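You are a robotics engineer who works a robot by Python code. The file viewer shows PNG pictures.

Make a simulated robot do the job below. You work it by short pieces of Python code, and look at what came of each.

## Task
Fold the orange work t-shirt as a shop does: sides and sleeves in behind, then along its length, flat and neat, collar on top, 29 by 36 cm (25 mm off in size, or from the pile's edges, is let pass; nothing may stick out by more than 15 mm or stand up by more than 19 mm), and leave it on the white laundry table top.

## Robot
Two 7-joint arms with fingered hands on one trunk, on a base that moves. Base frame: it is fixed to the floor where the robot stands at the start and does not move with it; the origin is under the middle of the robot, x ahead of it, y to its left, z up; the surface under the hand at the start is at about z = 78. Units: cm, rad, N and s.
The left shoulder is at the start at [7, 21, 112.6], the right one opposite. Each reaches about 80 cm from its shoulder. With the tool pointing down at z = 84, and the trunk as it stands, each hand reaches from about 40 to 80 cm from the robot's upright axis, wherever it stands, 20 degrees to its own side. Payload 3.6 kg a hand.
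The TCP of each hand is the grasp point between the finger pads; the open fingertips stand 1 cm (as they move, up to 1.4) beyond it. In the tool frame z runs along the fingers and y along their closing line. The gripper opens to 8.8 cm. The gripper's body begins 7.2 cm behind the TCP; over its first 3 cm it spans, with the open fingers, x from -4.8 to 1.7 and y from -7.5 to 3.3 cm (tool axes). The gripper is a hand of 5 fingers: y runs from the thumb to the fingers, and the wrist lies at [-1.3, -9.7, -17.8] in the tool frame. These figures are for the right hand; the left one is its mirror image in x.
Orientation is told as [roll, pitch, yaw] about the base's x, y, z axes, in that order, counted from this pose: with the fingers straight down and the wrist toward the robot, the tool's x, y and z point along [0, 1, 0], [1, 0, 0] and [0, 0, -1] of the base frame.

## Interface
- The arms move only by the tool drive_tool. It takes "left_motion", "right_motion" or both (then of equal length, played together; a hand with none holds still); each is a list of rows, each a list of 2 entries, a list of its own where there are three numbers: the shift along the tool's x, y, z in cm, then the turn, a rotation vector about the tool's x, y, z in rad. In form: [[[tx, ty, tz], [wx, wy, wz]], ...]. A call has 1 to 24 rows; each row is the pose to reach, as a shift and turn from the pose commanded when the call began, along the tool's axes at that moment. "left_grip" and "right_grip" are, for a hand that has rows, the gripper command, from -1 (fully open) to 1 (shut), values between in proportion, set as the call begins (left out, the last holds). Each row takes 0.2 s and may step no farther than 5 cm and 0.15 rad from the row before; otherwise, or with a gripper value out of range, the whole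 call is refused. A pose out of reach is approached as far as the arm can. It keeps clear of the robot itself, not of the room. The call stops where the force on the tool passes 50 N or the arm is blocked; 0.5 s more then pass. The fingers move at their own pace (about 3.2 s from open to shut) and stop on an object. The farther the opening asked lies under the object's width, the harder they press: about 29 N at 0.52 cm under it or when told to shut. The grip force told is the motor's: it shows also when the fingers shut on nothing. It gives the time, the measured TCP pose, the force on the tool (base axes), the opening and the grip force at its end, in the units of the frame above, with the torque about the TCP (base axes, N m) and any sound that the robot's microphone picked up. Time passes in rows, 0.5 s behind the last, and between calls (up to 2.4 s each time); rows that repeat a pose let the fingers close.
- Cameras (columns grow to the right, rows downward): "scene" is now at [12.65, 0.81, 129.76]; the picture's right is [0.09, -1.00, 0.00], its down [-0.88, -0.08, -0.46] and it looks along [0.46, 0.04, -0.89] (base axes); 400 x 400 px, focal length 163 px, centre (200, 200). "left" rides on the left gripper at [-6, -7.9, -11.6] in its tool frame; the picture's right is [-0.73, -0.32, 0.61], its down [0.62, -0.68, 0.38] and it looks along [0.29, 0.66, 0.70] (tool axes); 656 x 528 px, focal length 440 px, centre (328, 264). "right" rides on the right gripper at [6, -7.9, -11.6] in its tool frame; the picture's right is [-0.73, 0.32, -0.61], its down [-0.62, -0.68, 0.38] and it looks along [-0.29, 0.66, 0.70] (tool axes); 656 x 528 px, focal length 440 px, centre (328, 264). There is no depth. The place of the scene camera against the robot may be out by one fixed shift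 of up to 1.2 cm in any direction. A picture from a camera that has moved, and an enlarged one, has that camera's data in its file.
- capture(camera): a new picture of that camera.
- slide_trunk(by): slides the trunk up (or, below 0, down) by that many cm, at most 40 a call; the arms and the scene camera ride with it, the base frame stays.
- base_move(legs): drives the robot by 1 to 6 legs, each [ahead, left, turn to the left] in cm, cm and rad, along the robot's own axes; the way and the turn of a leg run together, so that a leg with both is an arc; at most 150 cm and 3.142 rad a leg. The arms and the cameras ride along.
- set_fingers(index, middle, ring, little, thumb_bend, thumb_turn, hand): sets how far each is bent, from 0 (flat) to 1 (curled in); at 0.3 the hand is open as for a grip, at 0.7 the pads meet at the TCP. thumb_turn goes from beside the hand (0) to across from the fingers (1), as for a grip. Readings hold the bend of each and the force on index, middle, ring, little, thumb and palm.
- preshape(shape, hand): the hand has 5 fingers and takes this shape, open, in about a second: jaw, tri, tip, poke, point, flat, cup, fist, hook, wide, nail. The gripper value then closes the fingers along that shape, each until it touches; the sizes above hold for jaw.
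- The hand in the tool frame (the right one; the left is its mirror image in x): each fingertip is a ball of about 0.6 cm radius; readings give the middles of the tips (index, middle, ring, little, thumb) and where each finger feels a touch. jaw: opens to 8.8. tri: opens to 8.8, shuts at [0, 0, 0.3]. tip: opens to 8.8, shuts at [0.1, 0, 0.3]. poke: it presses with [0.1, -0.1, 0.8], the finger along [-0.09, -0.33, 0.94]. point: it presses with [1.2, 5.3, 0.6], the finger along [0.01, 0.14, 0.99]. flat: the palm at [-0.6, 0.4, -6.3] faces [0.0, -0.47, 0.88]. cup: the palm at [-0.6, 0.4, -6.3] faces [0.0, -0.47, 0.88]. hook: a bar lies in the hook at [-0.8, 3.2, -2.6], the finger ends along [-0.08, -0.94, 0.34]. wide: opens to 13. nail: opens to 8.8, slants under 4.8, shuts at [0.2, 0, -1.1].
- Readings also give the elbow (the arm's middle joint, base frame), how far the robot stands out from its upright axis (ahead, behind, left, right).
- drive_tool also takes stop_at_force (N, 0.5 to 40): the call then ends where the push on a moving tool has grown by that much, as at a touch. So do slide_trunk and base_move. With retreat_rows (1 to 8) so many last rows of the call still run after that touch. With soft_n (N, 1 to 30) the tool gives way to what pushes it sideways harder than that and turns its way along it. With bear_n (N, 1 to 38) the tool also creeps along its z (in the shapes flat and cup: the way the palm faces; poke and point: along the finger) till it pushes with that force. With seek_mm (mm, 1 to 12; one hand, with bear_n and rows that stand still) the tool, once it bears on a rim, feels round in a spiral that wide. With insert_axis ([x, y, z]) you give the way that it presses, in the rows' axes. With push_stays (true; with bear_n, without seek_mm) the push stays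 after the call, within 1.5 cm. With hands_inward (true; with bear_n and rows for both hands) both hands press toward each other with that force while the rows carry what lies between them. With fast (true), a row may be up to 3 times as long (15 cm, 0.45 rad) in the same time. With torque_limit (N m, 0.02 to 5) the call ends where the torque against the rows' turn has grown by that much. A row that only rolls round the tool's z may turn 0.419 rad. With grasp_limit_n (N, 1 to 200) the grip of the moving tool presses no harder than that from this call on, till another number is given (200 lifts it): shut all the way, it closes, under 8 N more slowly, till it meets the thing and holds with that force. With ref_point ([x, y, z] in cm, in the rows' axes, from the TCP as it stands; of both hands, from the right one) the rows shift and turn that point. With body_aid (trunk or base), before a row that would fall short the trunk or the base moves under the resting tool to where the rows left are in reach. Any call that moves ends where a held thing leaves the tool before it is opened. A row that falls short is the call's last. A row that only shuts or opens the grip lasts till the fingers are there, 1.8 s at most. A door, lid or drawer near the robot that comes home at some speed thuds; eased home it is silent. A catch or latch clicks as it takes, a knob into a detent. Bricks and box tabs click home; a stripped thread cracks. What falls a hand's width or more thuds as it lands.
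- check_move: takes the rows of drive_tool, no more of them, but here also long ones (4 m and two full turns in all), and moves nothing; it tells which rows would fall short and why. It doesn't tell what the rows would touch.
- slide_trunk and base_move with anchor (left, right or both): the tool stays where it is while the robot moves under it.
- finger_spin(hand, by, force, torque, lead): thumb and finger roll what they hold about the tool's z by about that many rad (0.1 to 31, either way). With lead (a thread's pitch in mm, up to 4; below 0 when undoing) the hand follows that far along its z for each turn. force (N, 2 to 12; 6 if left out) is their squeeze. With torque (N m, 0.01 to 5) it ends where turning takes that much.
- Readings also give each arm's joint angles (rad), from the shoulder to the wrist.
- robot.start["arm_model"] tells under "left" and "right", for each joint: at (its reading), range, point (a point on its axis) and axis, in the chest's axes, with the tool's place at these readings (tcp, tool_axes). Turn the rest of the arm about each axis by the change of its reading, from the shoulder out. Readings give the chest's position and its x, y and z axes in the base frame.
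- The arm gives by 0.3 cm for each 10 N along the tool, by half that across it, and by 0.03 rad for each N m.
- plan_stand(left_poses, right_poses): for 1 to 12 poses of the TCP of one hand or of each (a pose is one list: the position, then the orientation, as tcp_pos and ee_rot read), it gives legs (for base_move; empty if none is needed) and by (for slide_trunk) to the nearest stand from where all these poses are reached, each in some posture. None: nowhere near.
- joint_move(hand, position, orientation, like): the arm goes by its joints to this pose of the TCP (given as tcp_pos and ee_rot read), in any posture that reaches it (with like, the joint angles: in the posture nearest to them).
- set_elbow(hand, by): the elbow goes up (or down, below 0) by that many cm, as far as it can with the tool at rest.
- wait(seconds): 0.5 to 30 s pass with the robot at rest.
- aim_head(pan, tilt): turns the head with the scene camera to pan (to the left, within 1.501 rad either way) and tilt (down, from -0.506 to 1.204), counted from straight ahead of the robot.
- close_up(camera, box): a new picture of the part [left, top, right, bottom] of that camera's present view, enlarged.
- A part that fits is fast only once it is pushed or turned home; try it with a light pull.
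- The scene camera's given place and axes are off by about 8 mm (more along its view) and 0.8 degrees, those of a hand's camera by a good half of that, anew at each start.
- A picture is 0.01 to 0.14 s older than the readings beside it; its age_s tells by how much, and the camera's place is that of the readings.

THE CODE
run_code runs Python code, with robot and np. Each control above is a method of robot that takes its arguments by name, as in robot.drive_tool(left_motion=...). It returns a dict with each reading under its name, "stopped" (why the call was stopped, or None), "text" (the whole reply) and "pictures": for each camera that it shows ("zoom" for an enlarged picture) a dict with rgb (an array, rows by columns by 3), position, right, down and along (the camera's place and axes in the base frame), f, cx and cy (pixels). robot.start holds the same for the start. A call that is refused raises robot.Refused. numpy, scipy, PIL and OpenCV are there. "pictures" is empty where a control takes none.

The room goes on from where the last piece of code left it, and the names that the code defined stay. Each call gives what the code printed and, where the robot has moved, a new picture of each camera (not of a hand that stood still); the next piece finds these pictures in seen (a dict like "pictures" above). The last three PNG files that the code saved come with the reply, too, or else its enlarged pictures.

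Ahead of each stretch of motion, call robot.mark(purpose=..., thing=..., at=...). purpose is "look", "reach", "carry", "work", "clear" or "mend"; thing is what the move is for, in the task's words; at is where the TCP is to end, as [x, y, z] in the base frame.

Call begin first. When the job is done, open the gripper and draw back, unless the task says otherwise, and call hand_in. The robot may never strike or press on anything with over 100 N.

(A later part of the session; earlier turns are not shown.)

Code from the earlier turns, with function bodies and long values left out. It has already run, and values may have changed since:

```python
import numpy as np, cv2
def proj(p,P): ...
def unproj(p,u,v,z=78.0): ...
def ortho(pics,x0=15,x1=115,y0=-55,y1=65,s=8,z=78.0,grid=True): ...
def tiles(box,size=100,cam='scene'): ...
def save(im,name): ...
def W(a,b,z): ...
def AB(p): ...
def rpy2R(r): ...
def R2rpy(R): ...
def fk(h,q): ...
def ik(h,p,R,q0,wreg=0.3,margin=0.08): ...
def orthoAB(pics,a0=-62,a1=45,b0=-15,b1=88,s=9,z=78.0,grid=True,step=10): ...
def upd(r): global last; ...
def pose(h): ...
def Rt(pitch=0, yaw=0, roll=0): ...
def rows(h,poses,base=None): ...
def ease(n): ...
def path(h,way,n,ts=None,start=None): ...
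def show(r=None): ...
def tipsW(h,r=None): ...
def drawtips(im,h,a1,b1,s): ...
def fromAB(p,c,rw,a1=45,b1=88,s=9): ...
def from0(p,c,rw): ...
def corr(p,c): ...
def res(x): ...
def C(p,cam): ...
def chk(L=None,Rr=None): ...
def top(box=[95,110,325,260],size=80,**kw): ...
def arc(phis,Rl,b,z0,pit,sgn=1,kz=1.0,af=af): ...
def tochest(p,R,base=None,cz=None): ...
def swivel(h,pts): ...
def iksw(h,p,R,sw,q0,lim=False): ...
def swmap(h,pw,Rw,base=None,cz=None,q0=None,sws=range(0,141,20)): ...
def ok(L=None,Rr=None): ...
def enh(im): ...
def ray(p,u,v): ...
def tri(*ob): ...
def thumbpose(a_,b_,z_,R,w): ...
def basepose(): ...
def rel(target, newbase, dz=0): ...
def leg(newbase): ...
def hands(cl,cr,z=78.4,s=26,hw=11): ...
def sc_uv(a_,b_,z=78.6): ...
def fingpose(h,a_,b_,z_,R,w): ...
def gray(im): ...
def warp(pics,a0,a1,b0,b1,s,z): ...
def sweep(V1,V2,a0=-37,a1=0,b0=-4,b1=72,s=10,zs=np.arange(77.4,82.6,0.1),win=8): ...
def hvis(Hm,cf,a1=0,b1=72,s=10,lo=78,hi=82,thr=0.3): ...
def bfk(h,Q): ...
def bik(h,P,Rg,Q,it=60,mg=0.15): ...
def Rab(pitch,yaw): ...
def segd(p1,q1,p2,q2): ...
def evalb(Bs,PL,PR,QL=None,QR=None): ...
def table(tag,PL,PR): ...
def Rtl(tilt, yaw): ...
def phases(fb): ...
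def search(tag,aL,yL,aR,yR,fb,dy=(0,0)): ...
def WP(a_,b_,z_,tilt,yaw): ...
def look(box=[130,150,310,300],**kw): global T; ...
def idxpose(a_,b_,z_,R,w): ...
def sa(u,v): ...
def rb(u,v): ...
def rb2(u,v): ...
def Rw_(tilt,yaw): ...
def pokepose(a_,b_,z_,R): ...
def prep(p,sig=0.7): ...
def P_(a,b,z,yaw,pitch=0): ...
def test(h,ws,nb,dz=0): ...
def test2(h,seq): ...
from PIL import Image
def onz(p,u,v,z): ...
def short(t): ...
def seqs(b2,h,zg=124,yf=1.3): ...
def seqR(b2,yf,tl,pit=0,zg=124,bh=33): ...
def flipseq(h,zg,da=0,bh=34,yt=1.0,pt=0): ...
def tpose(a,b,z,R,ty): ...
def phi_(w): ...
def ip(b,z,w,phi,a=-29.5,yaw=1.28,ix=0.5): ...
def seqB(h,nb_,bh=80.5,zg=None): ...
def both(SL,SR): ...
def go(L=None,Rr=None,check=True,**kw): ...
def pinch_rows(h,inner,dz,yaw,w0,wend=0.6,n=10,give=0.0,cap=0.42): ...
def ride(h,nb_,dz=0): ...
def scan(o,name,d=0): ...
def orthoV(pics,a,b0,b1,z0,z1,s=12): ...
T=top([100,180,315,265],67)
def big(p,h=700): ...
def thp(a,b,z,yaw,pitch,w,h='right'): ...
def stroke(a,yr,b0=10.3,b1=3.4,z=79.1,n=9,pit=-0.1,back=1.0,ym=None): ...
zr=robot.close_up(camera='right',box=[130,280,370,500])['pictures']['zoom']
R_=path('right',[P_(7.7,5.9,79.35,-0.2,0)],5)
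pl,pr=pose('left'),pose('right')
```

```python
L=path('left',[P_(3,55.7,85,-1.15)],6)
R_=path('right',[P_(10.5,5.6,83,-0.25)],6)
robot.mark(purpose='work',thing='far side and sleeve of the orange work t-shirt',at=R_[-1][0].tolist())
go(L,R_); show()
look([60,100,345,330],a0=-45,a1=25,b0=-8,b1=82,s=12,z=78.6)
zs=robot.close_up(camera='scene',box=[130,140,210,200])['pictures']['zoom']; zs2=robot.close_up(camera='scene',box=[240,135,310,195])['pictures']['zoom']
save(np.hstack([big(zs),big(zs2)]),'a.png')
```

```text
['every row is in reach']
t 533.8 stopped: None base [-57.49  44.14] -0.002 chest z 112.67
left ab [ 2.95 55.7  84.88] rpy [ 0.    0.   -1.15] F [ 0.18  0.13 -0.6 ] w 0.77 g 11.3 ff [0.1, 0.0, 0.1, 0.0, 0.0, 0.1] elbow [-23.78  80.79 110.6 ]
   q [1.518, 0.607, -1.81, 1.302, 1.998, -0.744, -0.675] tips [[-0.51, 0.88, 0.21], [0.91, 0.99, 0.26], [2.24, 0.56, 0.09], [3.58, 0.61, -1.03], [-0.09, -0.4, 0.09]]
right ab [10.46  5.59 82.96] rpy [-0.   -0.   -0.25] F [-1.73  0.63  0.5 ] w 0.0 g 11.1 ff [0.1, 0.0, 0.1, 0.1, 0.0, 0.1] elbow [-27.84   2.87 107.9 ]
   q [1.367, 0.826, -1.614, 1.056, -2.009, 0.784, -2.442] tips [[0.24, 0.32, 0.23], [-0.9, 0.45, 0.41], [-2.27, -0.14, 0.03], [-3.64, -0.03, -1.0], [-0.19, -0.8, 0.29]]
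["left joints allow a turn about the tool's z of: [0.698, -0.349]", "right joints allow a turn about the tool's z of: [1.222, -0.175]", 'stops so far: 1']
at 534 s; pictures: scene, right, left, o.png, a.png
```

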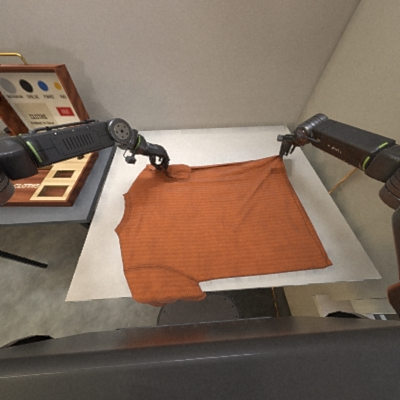

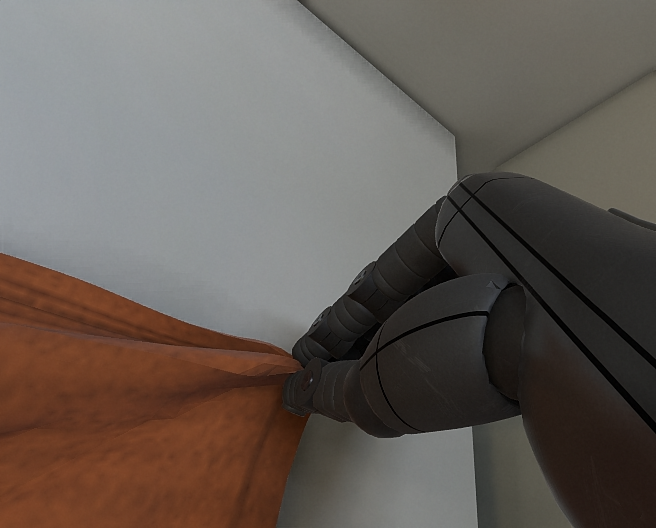

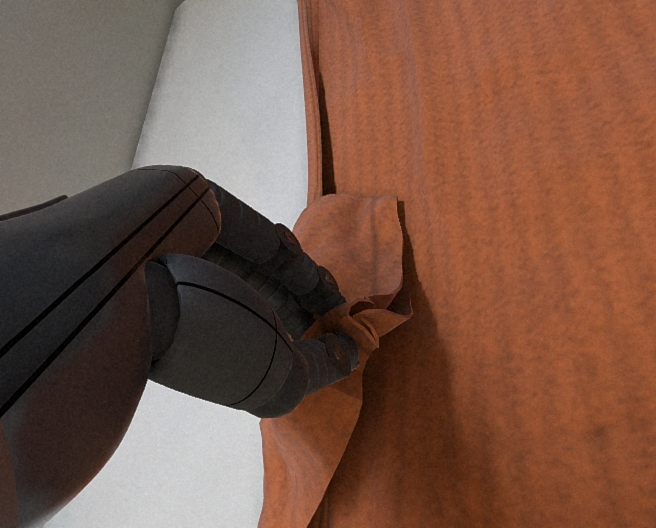

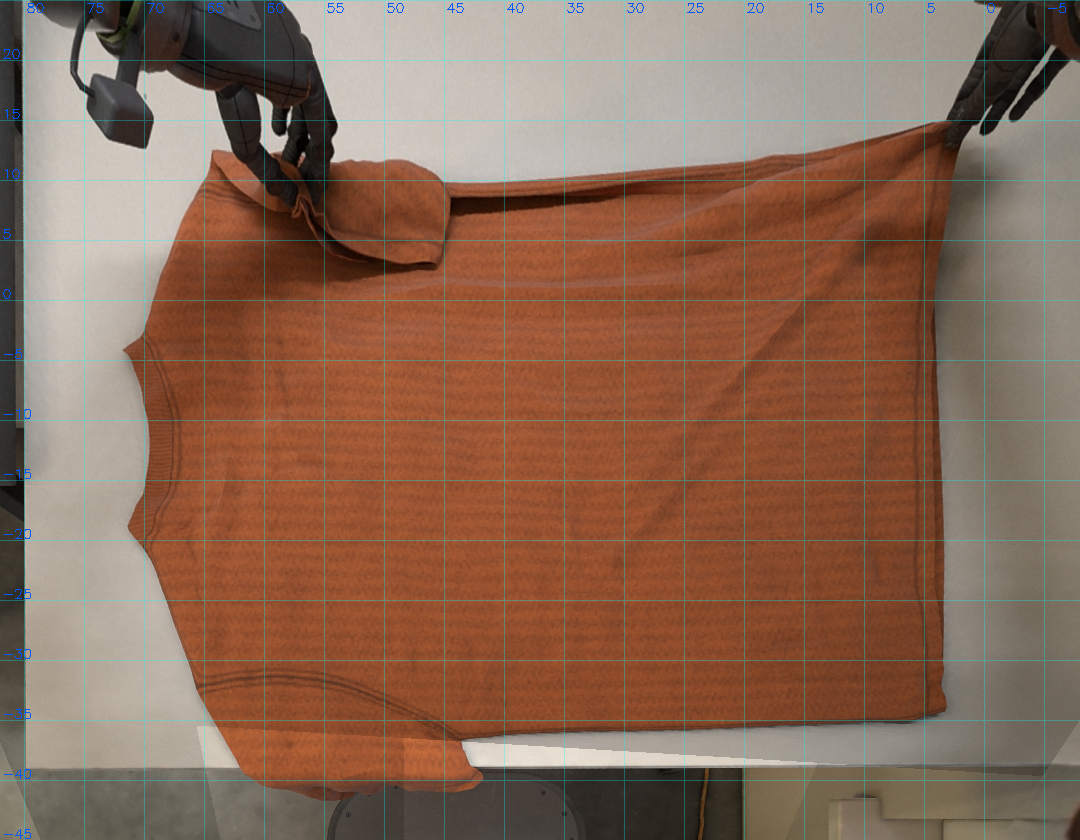

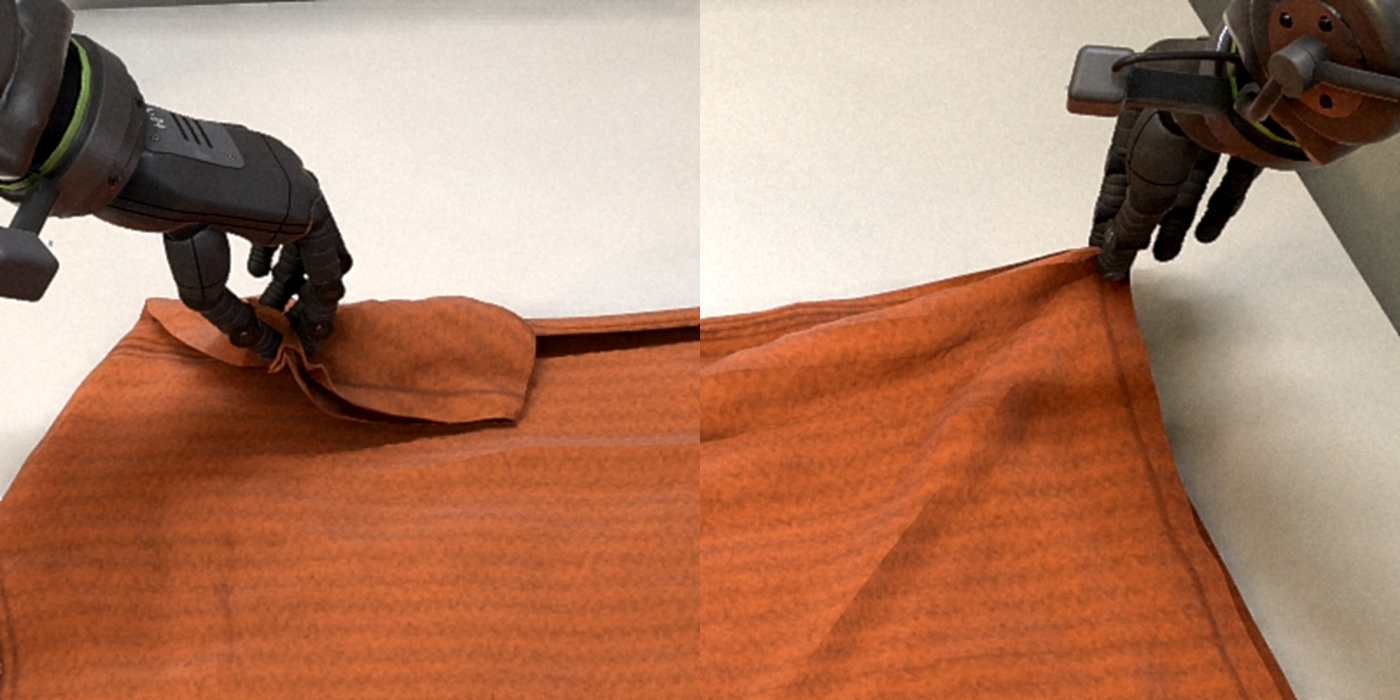

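```python
L=path('left',[P_(7.5,56,92.5,-1.15),P_(6.5,56.2,98.3,-1.15),P_(-1,56.2,98.7,-1.15),P_(-8,56.2,95,-1.15),P_(-13,56.2,88.5,-1.15)],22,ts=[0,0.2,0.38,0.58,0.79,1])
R_=path('right',[P_(9,5.4,85,-0.25),P_(6,5.3,87.3,-0.25),P_(2,5.2,88,-0.2),P_(-1.5,5.2,87,-0.15),P_(-4.5,5.2,84.3,-0.1)],22,ts=[0,0.2,0.38,0.58,0.79,1])
robot.mark(purpose='work',thing='far side and sleeve of the orange work t-shirt',at=L[-1][0].tolist())
go(L,R_); show()
look([60,100,345,330],a0=-45,a1=25,b0=-8,b1=82,s=12,z=79)
```

```text
['every row is in reach']
t 538.7 stopped: None base [-57.49  44.14] -0.002 chest z 112.39
left ab [-13.03  56.22  88.45] rpy [ 0.    0.   -1.15] F [ 0.35 -0.25 -0.2 ] w 0.75 g 11.1 ff [0.0, 0.0, 0.0, 0.0, 0.0, 0.0] elbow [-31.1   89.41 114.61]
   q [1.744, 0.972, -1.984, 2.101, 1.548, -0.642, -0.054] tips [[-0.51, 0.88, 0.21], [0.91, 0.99, 0.26], [2.24, 0.56, 0.09], [3.58, 0.61, -1.03], [-0.09, -0.4, 0.09]]
right ab [-4.58  5.21 84.27] rpy [-0.  -0.  -0.1] F [-1.05  0.84  0.4 ] w 0.0 g 10.7 ff [0.1, 0.0, 0.0, 0.1, 0.0, 0.0] elbow [-40.7   -5.76 110.1 ]
   q [1.349, 1.34, -1.639, 1.817, -2.187, 0.81, -2.29] tips [[0.24, 0.32, 0.23], [-0.9, 0.45, 0.41], [-2.27, -0.14, 0.03], [-3.64, -0.03, -1.0], [-0.19, -0.8, 0.29]]
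["left joints allow a turn about the tool's z of: [2.094, -2.967]", "right joints allow a turn about the tool's z of: [1.745, -0.349]", 'stops so far: 1']
at 539 s; pictures: scene, right, left, o.png
```

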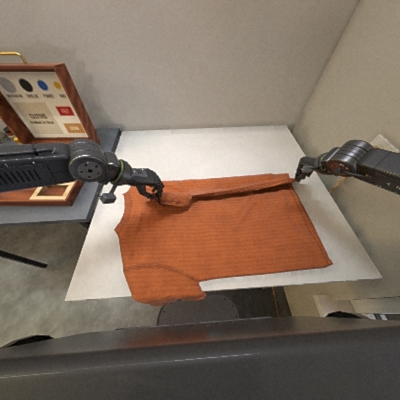

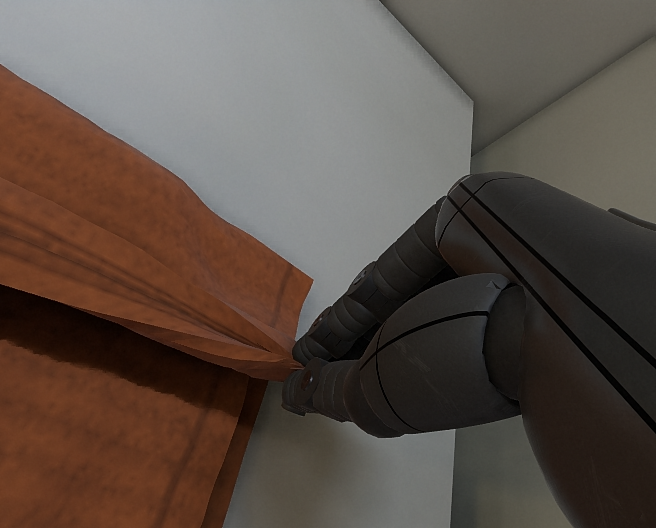

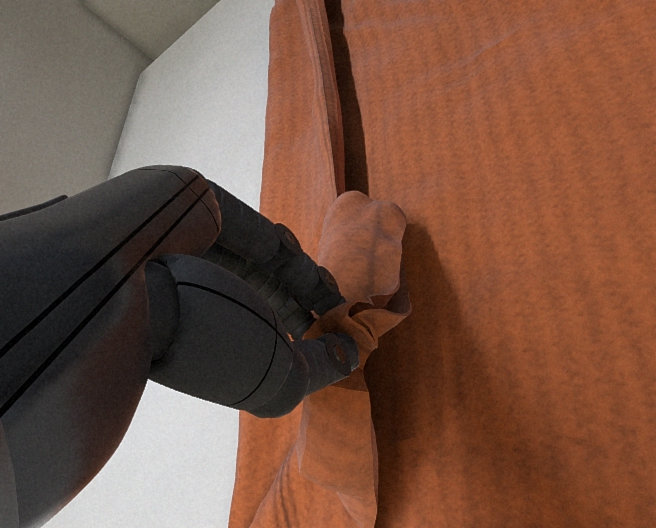

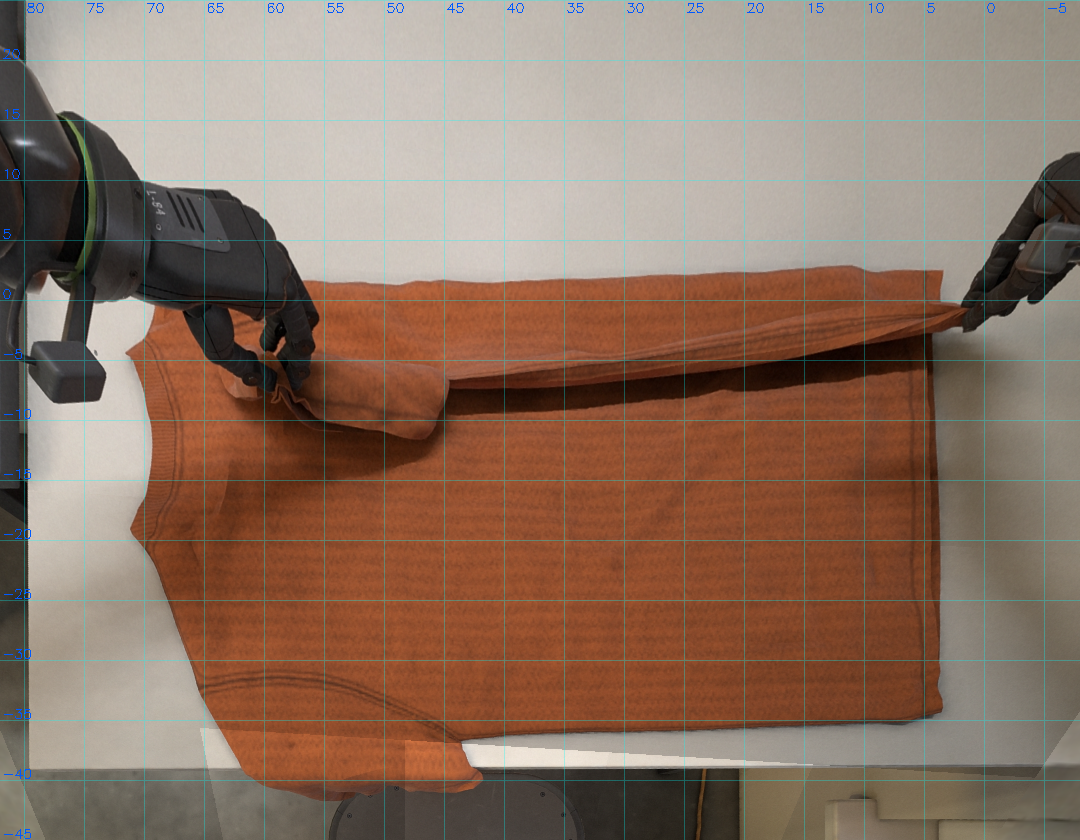

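```python
L=path('left',[P_(-16,56.3,84.5,-1.15),P_(-17.3,56.3,80.6,-1.15)],8)
R_=path('right',[P_(-6,5.1,82.2,-0.1),P_(-6.6,5.1,80.3,-0.1)],8)
robot.mark(purpose='work',thing='far side and sleeve of the orange work t-shirt',at=L[-1][0].tolist())
go(L,R_); show()
look([60,100,345,330],a0=-45,a1=15,b0=-8,b1=82,s=12,z=79)
```

```text
['every row is in reach']
t 540.9 stopped: None base [-57.49  44.14] -0.002 chest z 112.53
left ab [-17.31  56.26  80.66] rpy [-0.   -0.   -1.15] F [ 0.38  0.16 -0.5 ] w 0.75 g 11.5 ff [0.0, 0.0, 0.0, 0.0, 0.0, 0.0] elbow [-31.56  89.73 110.9 ]
   q [1.559, 0.99, -2.066, 2.162, 1.166, -0.513, 0.152] tips [[-0.51, 0.88, 0.21], [0.91, 0.99, 0.26], [2.24, 0.56, 0.09], [3.58, 0.61, -1.03], [-0.09, -0.4, 0.09]]
right ab [-6.64  5.11 80.31] rpy [-0.    0.01 -0.1 ] F [-1.58  0.35  1.  ] w 0.0 g 11.3 ff [0.0, 0.0, 0.0, 0.0, 0.0, 0.1] elbow [-41.39  -5.88 109.4 ]
   q [1.258, 1.354, -1.672, 1.829, -2.295, 0.726, -2.208] tips [[0.24, 0.32, 0.23], [-0.9, 0.45, 0.41], [-2.27, -0.14, 0.03], [-3.64, -0.03, -1.0], [-0.19, -0.8, 0.29]]
["left joints allow a turn about the tool's z of: [0.0, -1.047]", "right joints allow a turn about the tool's z of: [0.873, -0.349]", 'stops so far: 1']
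at 541 s; pictures: scene, right, left, o.png
```

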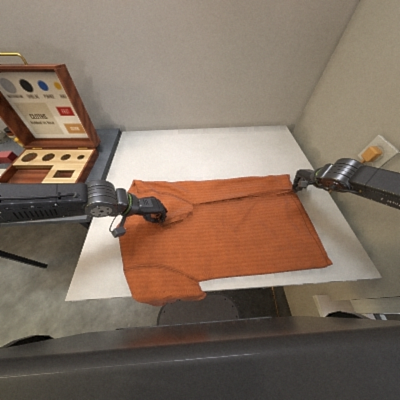

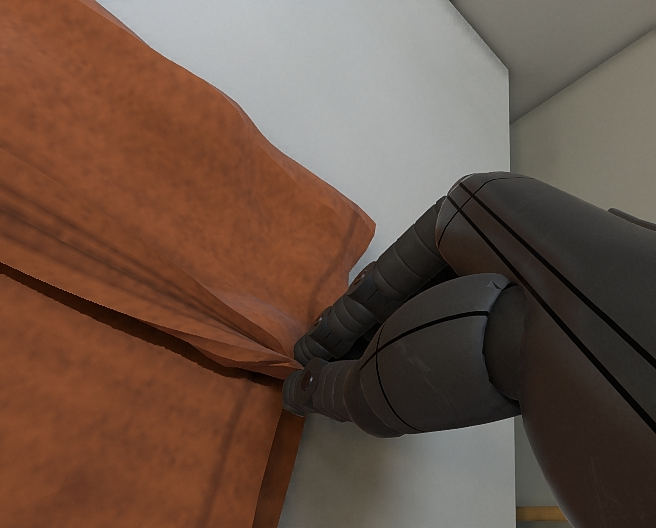

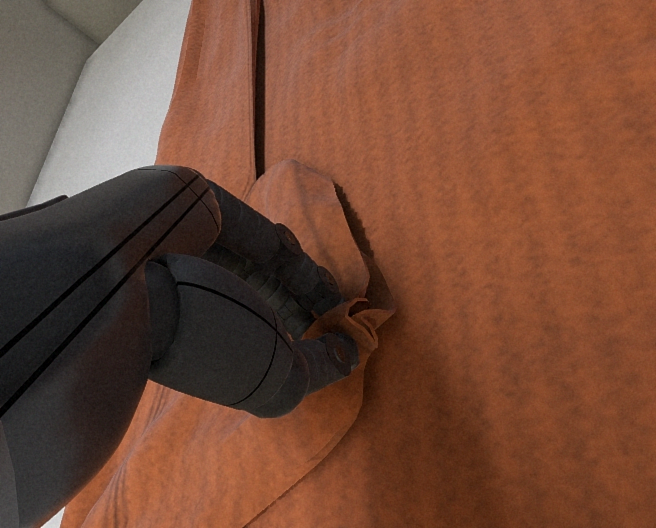

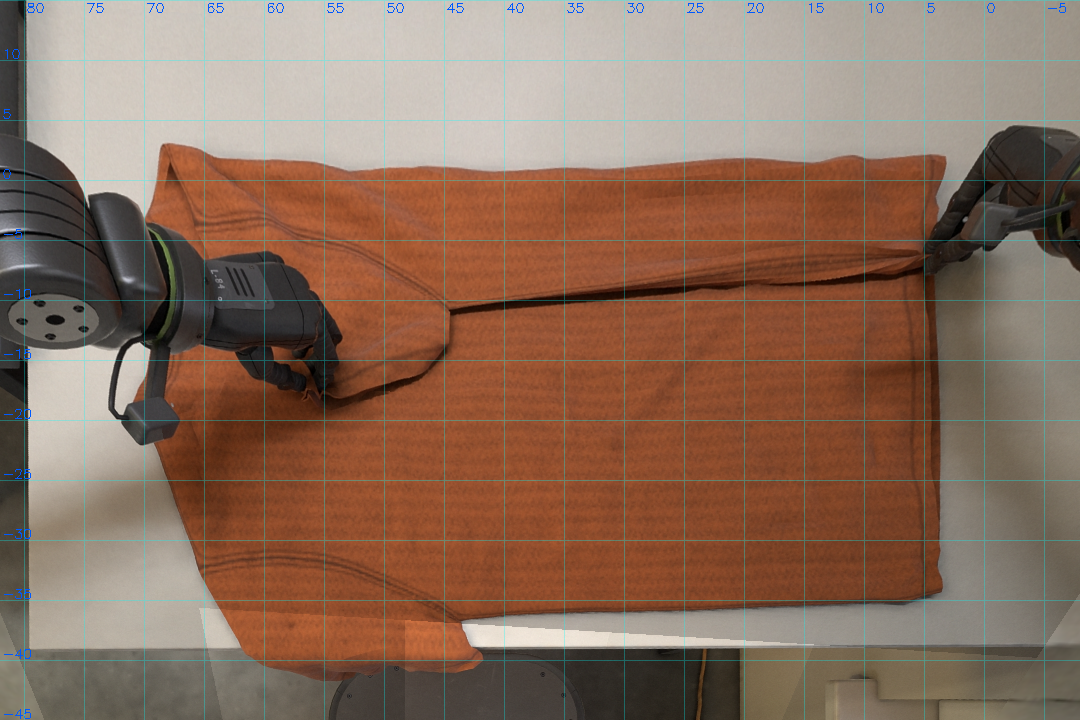

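```python
pl,pr=pose('left'),pose('right')
L=path('left',[P_(-16.6,56.3,80.2,-1.15)],3)+[P_(-16.6,56.3,80.2,-1.15)]*3+path('left',[P_(-16.6,57,84,-1.12),P_(-18,62.5,88,-1.05)],9,start=P_(-16.6,56.3,80.2,-1.15))
R_=[pr]*6+path('right',[P_(-6.8,4.5,84,-0.05),P_(-12,4.5,88,0.1)],9)
robot.mark(purpose='clear',thing='far side and sleeve of the orange work t-shirt',at=L[-1][0].tolist())
go(L,R_,left_grip=1-3.6/4.4,right_grip=1-3.6/4.4); show()
nb=np.array([-75,44.5,0.0])
print('L',short(test2('left',[(P_(-35.8,62.9,84,-1.05),nb,0),(P_(-35.8,62.9,79.2,-1.05),nb,0),(P_(-30,62.9,87,-1.05),nb,0),(P_(-23,62.9,81,-1.05),nb,0),(P_(-30,58,86,-0.4),nb,0),(P_(-35.5,56,79.2,0.1),nb,0),(P_(-26,56,99,0.1),nb,0),(P_(-7,56,81,0.1),nb,0)])))
print('R',short(test2('right',[(P_(-33,5,84,0.2),nb,0),(P_(-33.5,5.5,79.2,0.2),nb,0),(P_(-26,5,88,0.1),nb,0),(P_(-16,5,80.5,0),nb,0)])))
look([60,100,345,330],a0=-45,a1=15,b0=-8,b1=82,s=12,z=79)
```

```text
['every row is in reach']
t 544.5 stopped: None base [-57.49  44.14] -0.002 chest z 112.56
left ab [-17.98  62.45  87.98] rpy [ 0.   -0.   -1.05] F [-0.12  0.08 -0.3 ] w 3.45 g 0.1 ff [0.0, 0.0, 0.0, 0.0, 0.0, 0.1] elbow [-38.97  94.08 113.4 ]
   q [1.761, 1.274, -2.039, 2.297, 1.436, -0.672, -0.035] tips [[-0.47, 2.42, 0.42], [0.91, 2.4, 0.29], [2.31, 2.57, 0.09], [3.64, 2.61, -0.96], [-0.06, -2.52, 0.19]]
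right ab [-12.01   4.52  88.03] rpy [-0.  -0.   0.1] F [-0.79  0.48  0.7 ] w 3.45 g 0.0 ff [0.0, 0.0, 0.0, 0.0, 0.0, 0.0] elbow [-48.64  -7.39 112.2 ]
   q [1.353, 1.613, -1.583, 2.049, -1.977, 0.768, -2.634] tips [[0.46, 2.38, 0.31], [-0.92, 2.42, 0.44], [-2.3, 2.52, 0.01], [-3.67, 2.64, -1.0], [0.03, -2.49, 0.32]]
["left joints allow a turn about the tool's z of: [3.142, -0.698]", "right joints allow a turn about the tool's z of: [0.873, -0.175]", 'stops so far: 1']
L OK
R OK
at 545 s; pictures: scene, right, left, o.png
```

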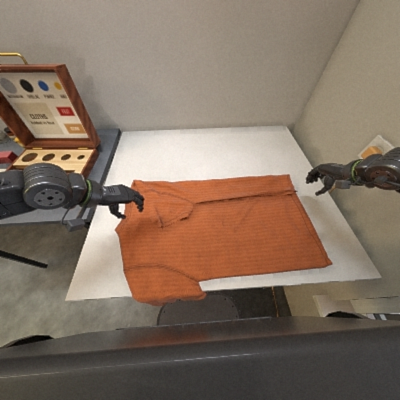

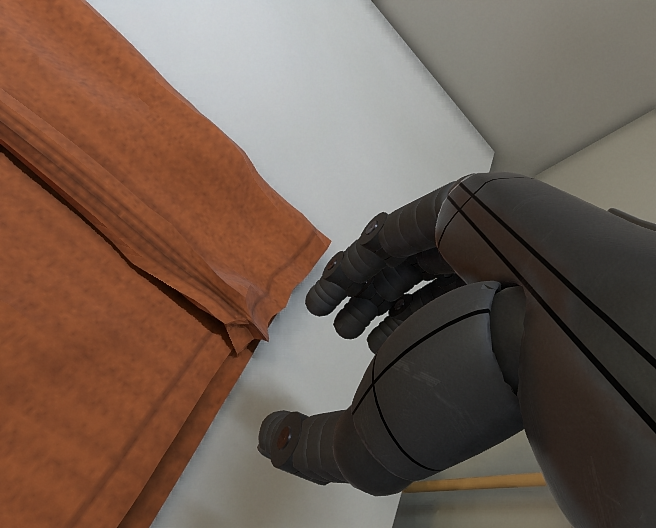

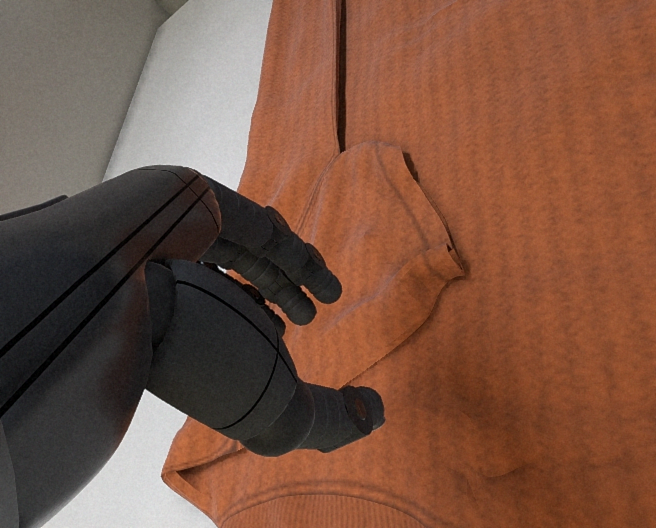

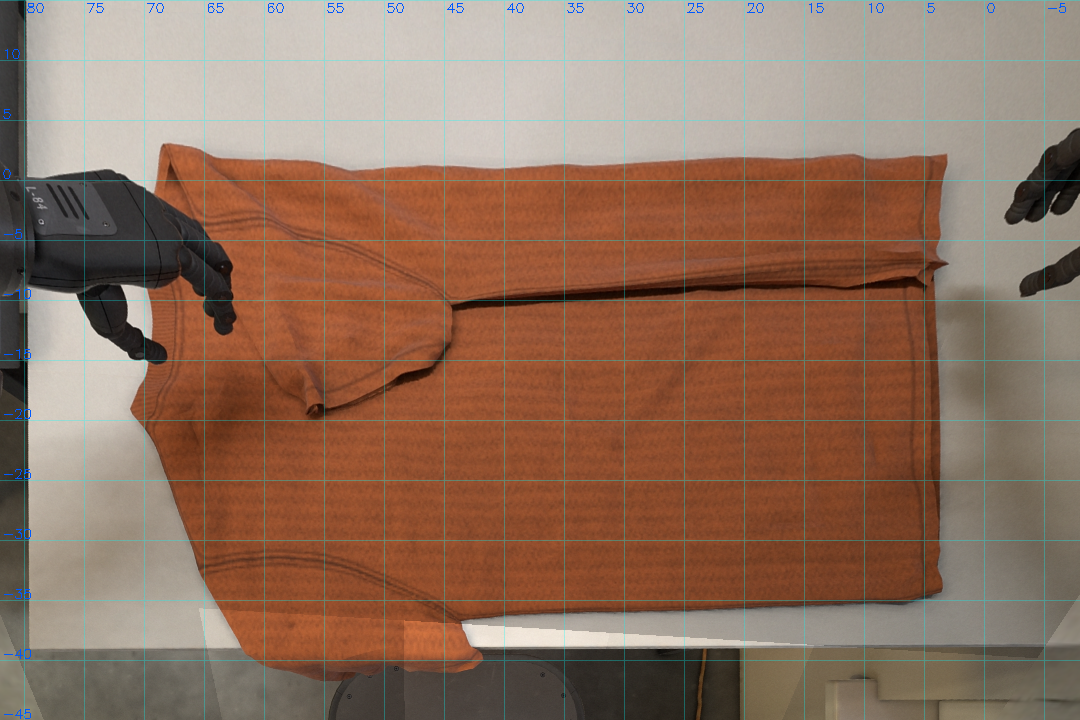

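```python
zl=robot.close_up(camera='left',box=[300,110,500,300])['pictures']['zoom']
zs=robot.close_up(camera='scene',box=[145,185,205,245])['pictures']['zoom']
save(np.hstack([big(zl,800),big(zs,800)]),'a.png')
VL=[C(robot.capture(camera='left')['pictures']['left'],'left')]
Hm,cf=sweep(T,VL,a0=-30,a1=5,b0=25,b1=72)
save(np.array(Image.fromarray(hvis(Hm,cf,a1=5,b1=72)).resize((940,700))),'b.png')
```

```text
at 545 s; pictures: a.png, b.png
```

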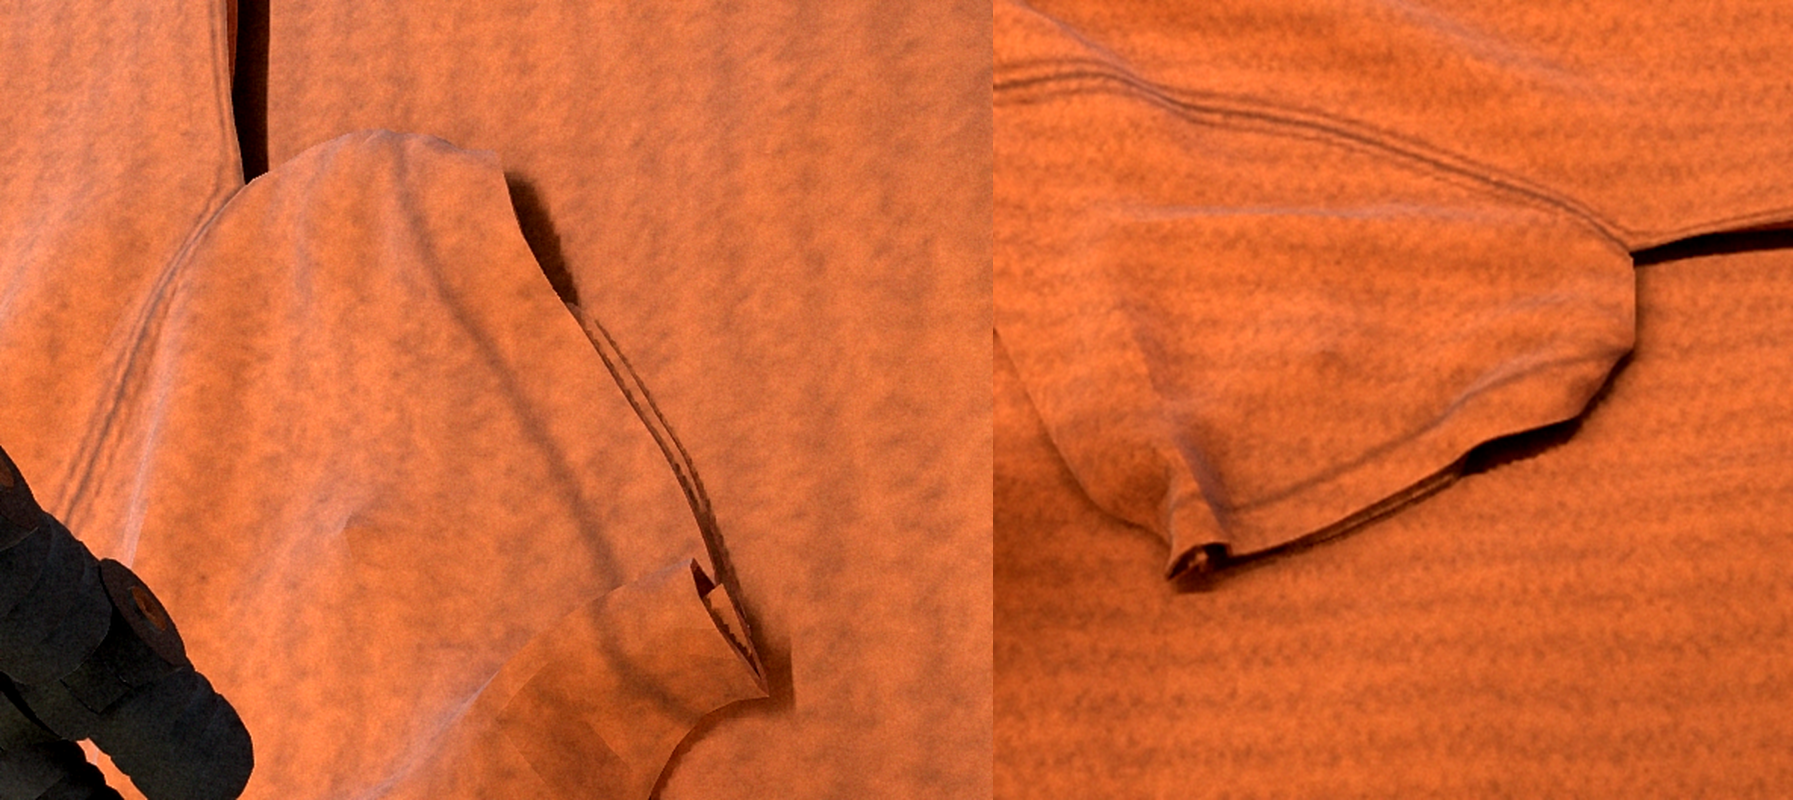

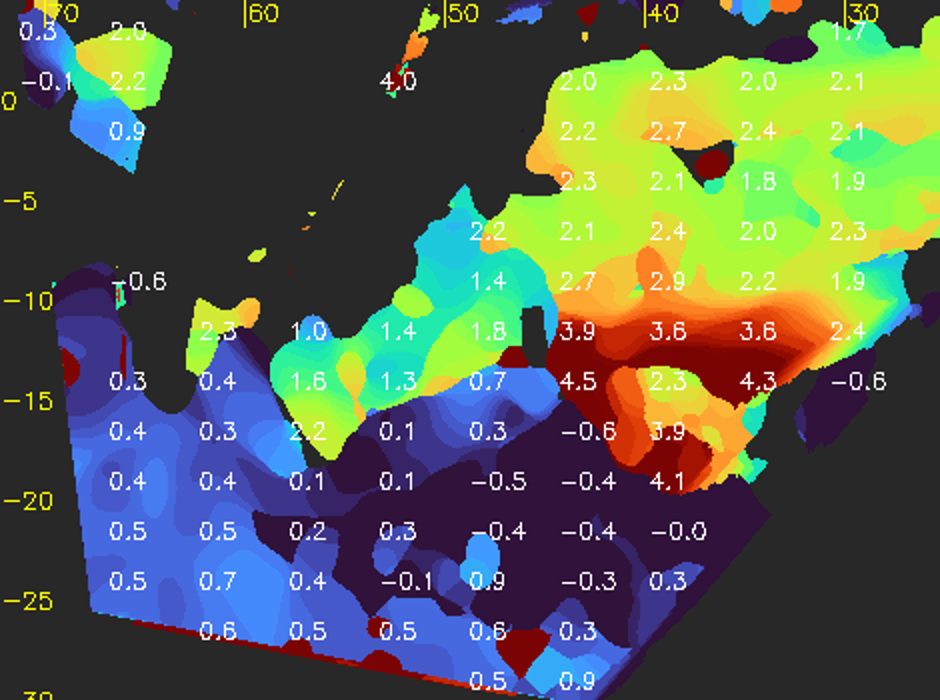

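```python
nb=np.array([-75,44.8,0.0])
robot.mark(purpose='reach',thing='near sleeve of the orange work t-shirt',at=W(-35.8,62.9,82).tolist())
upd(robot.base_move(legs=[leg(nb)]))
L=path('left',[P_(-35.8,62.9,82.5,-1.05)],5)
R_=path('right',[P_(-33.3,5.2,83,0.3)],5)
go(L,R_); show()
look([70,130,330,280],a0=-48,a1=8,b0=-8,b1=82,s=12,z=78.5)
hands((-35,61),(-33,6),z=78.4,s=36,hw=8)
```

```text
['every row is in reach']
t 548.3 stopped: None base [-74.55  45.4 ] 0.007 chest z 112.56
left ab [-36.11  62.95  82.59] rpy [ 0.   -0.   -1.05] F [ 0.2   0.64 -0.4 ] w 3.45 g 0.0 ff [0.0, 0.0, 0.0, 0.1, 0.0, 0.0] elbow [-55.33  94.29 111.7 ]
   q [1.614, 1.232, -2.082, 2.26, 1.243, -0.555, 0.037] tips [[-0.47, 2.42, 0.42], [0.91, 2.4, 0.29], [2.31, 2.57, 0.09], [3.64, 2.61, -0.96], [-0.06, -2.52, 0.19]]
right ab [-33.46   5.25  83.1 ] rpy [-0.  -0.   0.3] F [-1.61  0.54  1.1 ] w 3.45 g 0.1 ff [0.0, 0.0, 0.1, 0.1, 0.0, 0.0] elbow [-68.11  -6.78 112.6 ]
   q [1.239, 1.698, -1.67, 2.066, -1.878, 0.534, -2.943] tips [[0.46, 2.38, 0.31], [-0.92, 2.42, 0.44], [-2.3, 2.52, 0.01], [-3.67, 2.64, -1.0], [0.03, -2.49, 0.32]]
["left joints allow a turn about the tool's z of: [3.316, -1.222]", "right joints allow a turn about the tool's z of: [1.222, 0.0]", 'stops so far: 1']
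at 548 s; pictures: scene, right, left, o.png, h.png
```

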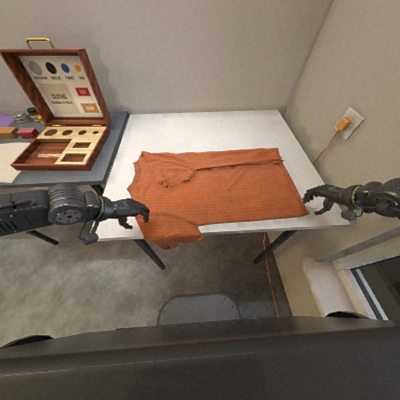

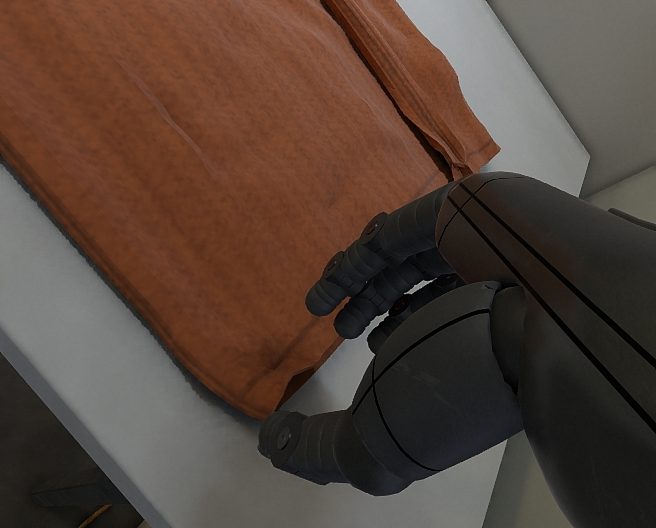

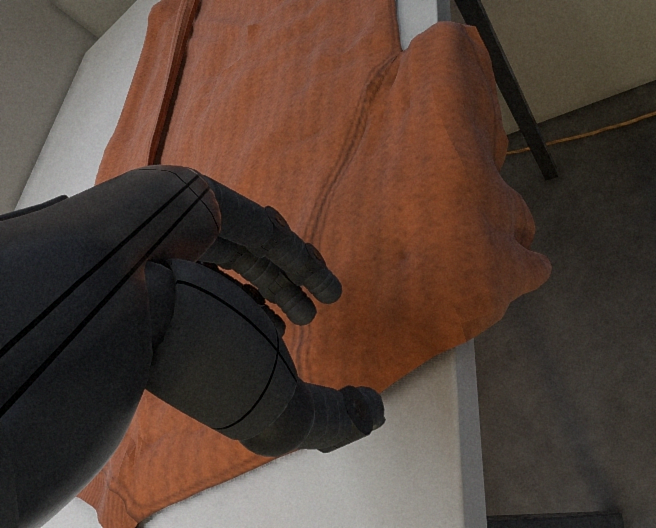

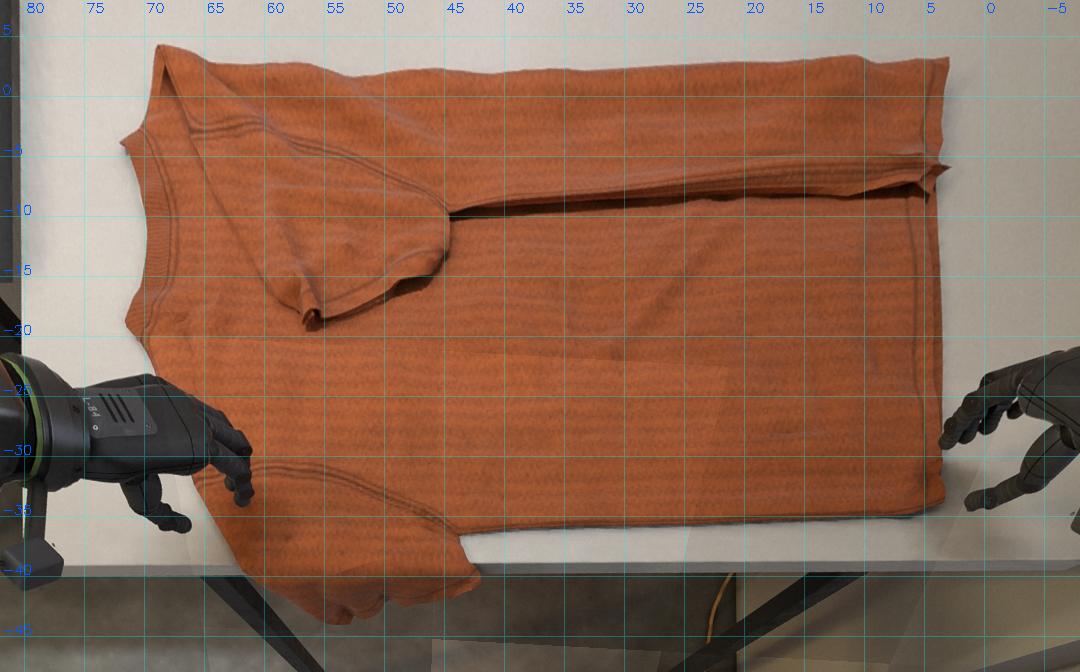

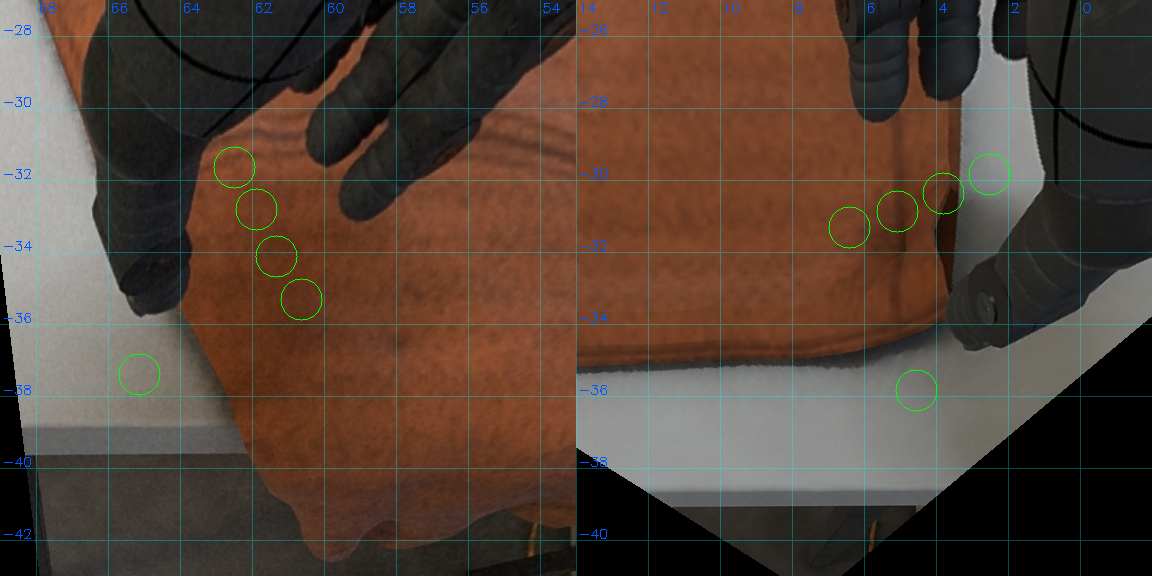

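```python
L=path('left',[P_(-36.3,62.55,79.3,-1.05,-0.04)],5)
R_=path('right',[P_(-33.35,5.6,79.3,0.27,-0.04)],5)
robot.mark(purpose='reach',thing='near sleeve and near hem corner of the orange work t-shirt',at=L[-1][0].tolist())
go(L,R_)
pl,pr=pose('left'),pose('right')
go([pl]*3,[pr]*3,bear_n=5); show()
pl,pr=pose('left'),pose('right')
L=[(pl[0]+pl[1][:,1]*0.4*min(1,(k+1)/6),pl[1]) for k in range(10)]; R_=[(pr[0]+pr[1][:,1]*0.4*min(1,(k+1)/6),pr[1]) for k in range(10)]
go(L,R_,bear_n=5,left_grip=1,right_grip=1,grasp_limit_n=11); show()
hands((-35,61),(-33,6),z=78.6,s=36,hw=8)
```

```text
['every row is in reach']
['every row is in reach']
t 550.8 stopped: None base [-74.55  45.41] 0.008 chest z 112.59
left ab [-36.28  62.49  79.1 ] rpy [ 0.   -0.04 -1.05] F [0.41 1.18 8.2 ] w 3.48 g 0.1 ff [0.1, 0.0, 0.1, 0.1, 6.7, 0.1] elbow [-54.65  93.9  110.  ]
   q [1.485, 1.201, -2.082, 2.208, 1.08, -0.442, 0.117] tips [[-0.47, 2.42, 0.42], [0.91, 2.4, 0.29], [2.31, 2.57, 0.09], [3.64, 2.61, -0.96], [-0.06, -2.52, 0.19]]
right ab [-33.36   5.6   79.09] rpy [-0.   -0.04  0.27] F [-1.18  1.02  5.4 ] w 3.47 g 0.1 ff [0.0, 0.1, 0.0, 0.0, 3.6, 0.0] elbow [-66.6   -6.73 111.8 ]
   q [1.176, 1.639, -1.758, 2.023, -2.149, 0.386, -2.693] tips [[0.46, 2.38, 0.31], [-0.92, 2.42, 0.44], [-2.3, 2.52, 0.01], [-3.67, 2.64, -1.0], [0.03, -2.49, 0.32]]
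["left joints allow a turn about the tool's z of: [0.0, -1.222]", "right joints allow a turn about the tool's z of: [0.0, 0.0]", 'stops so far: 1']
['every row is in reach']
t 554.8 stopped: None base [-74.55  45.4 ] 0.007 chest z 112.57
left ab [-36.07  62.2   79.19] rpy [ 0.   -0.04 -1.05] F [-0.1   1.81  5.2 ] w 0.0 g 11.2 ff [0.0, 0.0, 0.0, 0.1, 0.5, 0.1] elbow [-54.42  93.73 110.  ]
   q [1.482, 1.192, -2.072, 2.204, 1.075, -0.445, 0.129] tips [[-0.79, 0.11, 0.38], [0.85, 0.27, 0.38], [2.22, -0.19, -0.01], [3.57, 0.03, -0.98], [0.02, -0.9, 0.41]]
right ab [-32.98   5.7   79.17] rpy [-0.   -0.04  0.27] F [-1.81  0.51  5.2 ] w 0.0 g 10.8 ff [0.1, 0.0, 0.1, 0.0, 0.0, 0.1] elbow [-66.28  -6.78 111.7 ]
   q [1.178, 1.63, -1.751, 2.018, -2.147, 0.393, -2.693] tips [[0.52, 0.4, 0.47], [-0.95, 0.32, 0.33], [-2.24, -0.1, -0.01], [-3.62, 0.01, -1.0], [0.07, -0.93, 0.38]]
["left joints allow a turn about the tool's z of: [0.0, -1.222]", "right joints allow a turn about the tool's z of: [0.0, 0.0]", 'stops so far: 1']
at 555 s; pictures: scene, right, left, h.png
```

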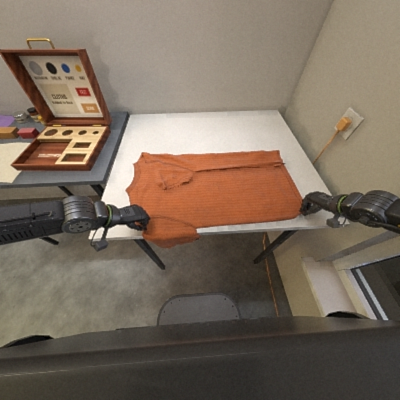

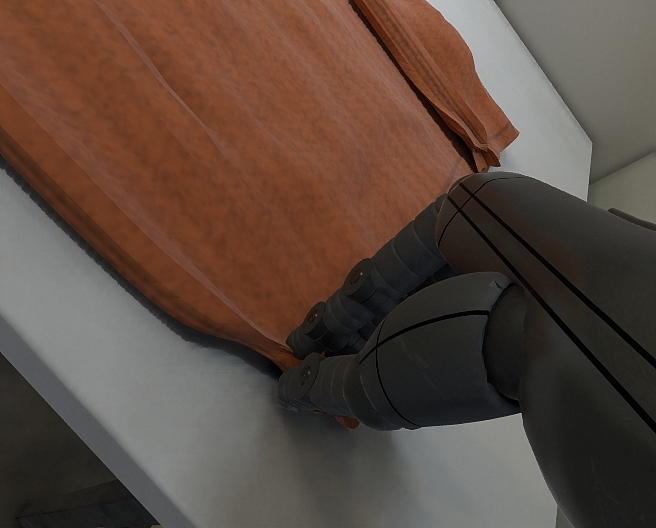

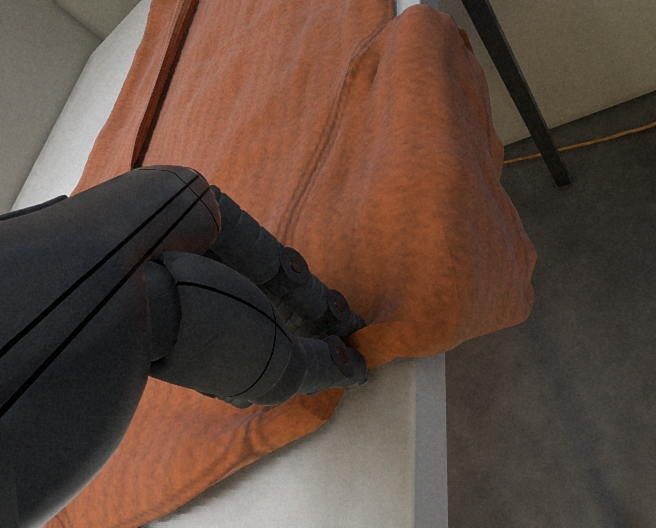

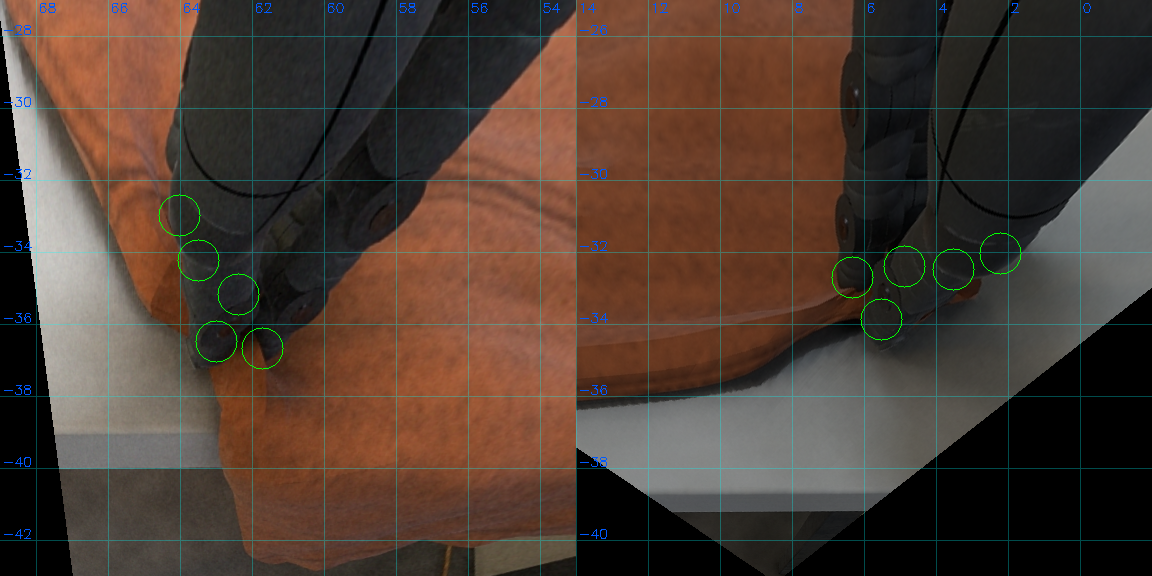

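```python
L=path('left',[P_(-34.5,62.4,83.5,-1.05),P_(-29.5,62.5,86.5,-1.05),P_(-24.5,62.5,84,-1.05),P_(-22.5,62.5,81,-1.05)],14)
R_=path('right',[P_(-33,5.5,80.6,0.15,0)],14)
robot.mark(purpose='work',thing='near sleeve of the orange work t-shirt',at=L[-1][0].tolist())
go(L,R_); show()
look([70,130,330,280],a0=-48,a1=8,b0=-8,b1=82,s=12,z=78.5)
zs=robot.close_up(camera='scene',box=[120,180,220,260])['pictures']['zoom']; save(big(zs,900),'a.png')
```

```text
['every row is in reach']
t 558.1 stopped: None base [-74.55  45.41] 0.008 chest z 112.62
left ab [-22.44  62.38  80.68] rpy [-0.    0.   -1.05] F [-0.12  0.08 -0.2 ] w 0.0 g 10.8 ff [0.0, 0.0, 0.0, 0.0, 0.0, 0.0] elbow [-46.9  88.7 110.2]
   q [1.503, 0.906, -1.925, 1.693, 1.751, -0.557, -0.433] tips [[-0.79, 0.11, 0.38], [0.85, 0.27, 0.38], [2.22, -0.19, -0.01], [3.57, 0.03, -0.98], [0.11, -0.7, 0.3]]
right ab [-33.     5.48  80.46] rpy [0.   0.   0.15] F [-0.53  0.72  0.3 ] w 0.0 g 10.6 ff [0.1, 0.0, 0.0, 0.1, 0.0, 0.0] elbow [-66.69  -6.74 112.  ]
   q [1.201, 1.644, -1.719, 2.068, -2.22, 0.522, -2.51] tips [[0.52, 0.4, 0.47], [-0.95, 0.32, 0.33], [-2.24, -0.1, -0.01], [-3.62, 0.01, -1.0], [0.07, -0.93, 0.38]]
["left joints allow a turn about the tool's z of: [1.396, 0.0]", "right joints allow a turn about the tool's z of: [1.047, 0.0]", 'stops so far: 1']
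at 558 s; pictures: scene, right, left, o.png, a.png
```

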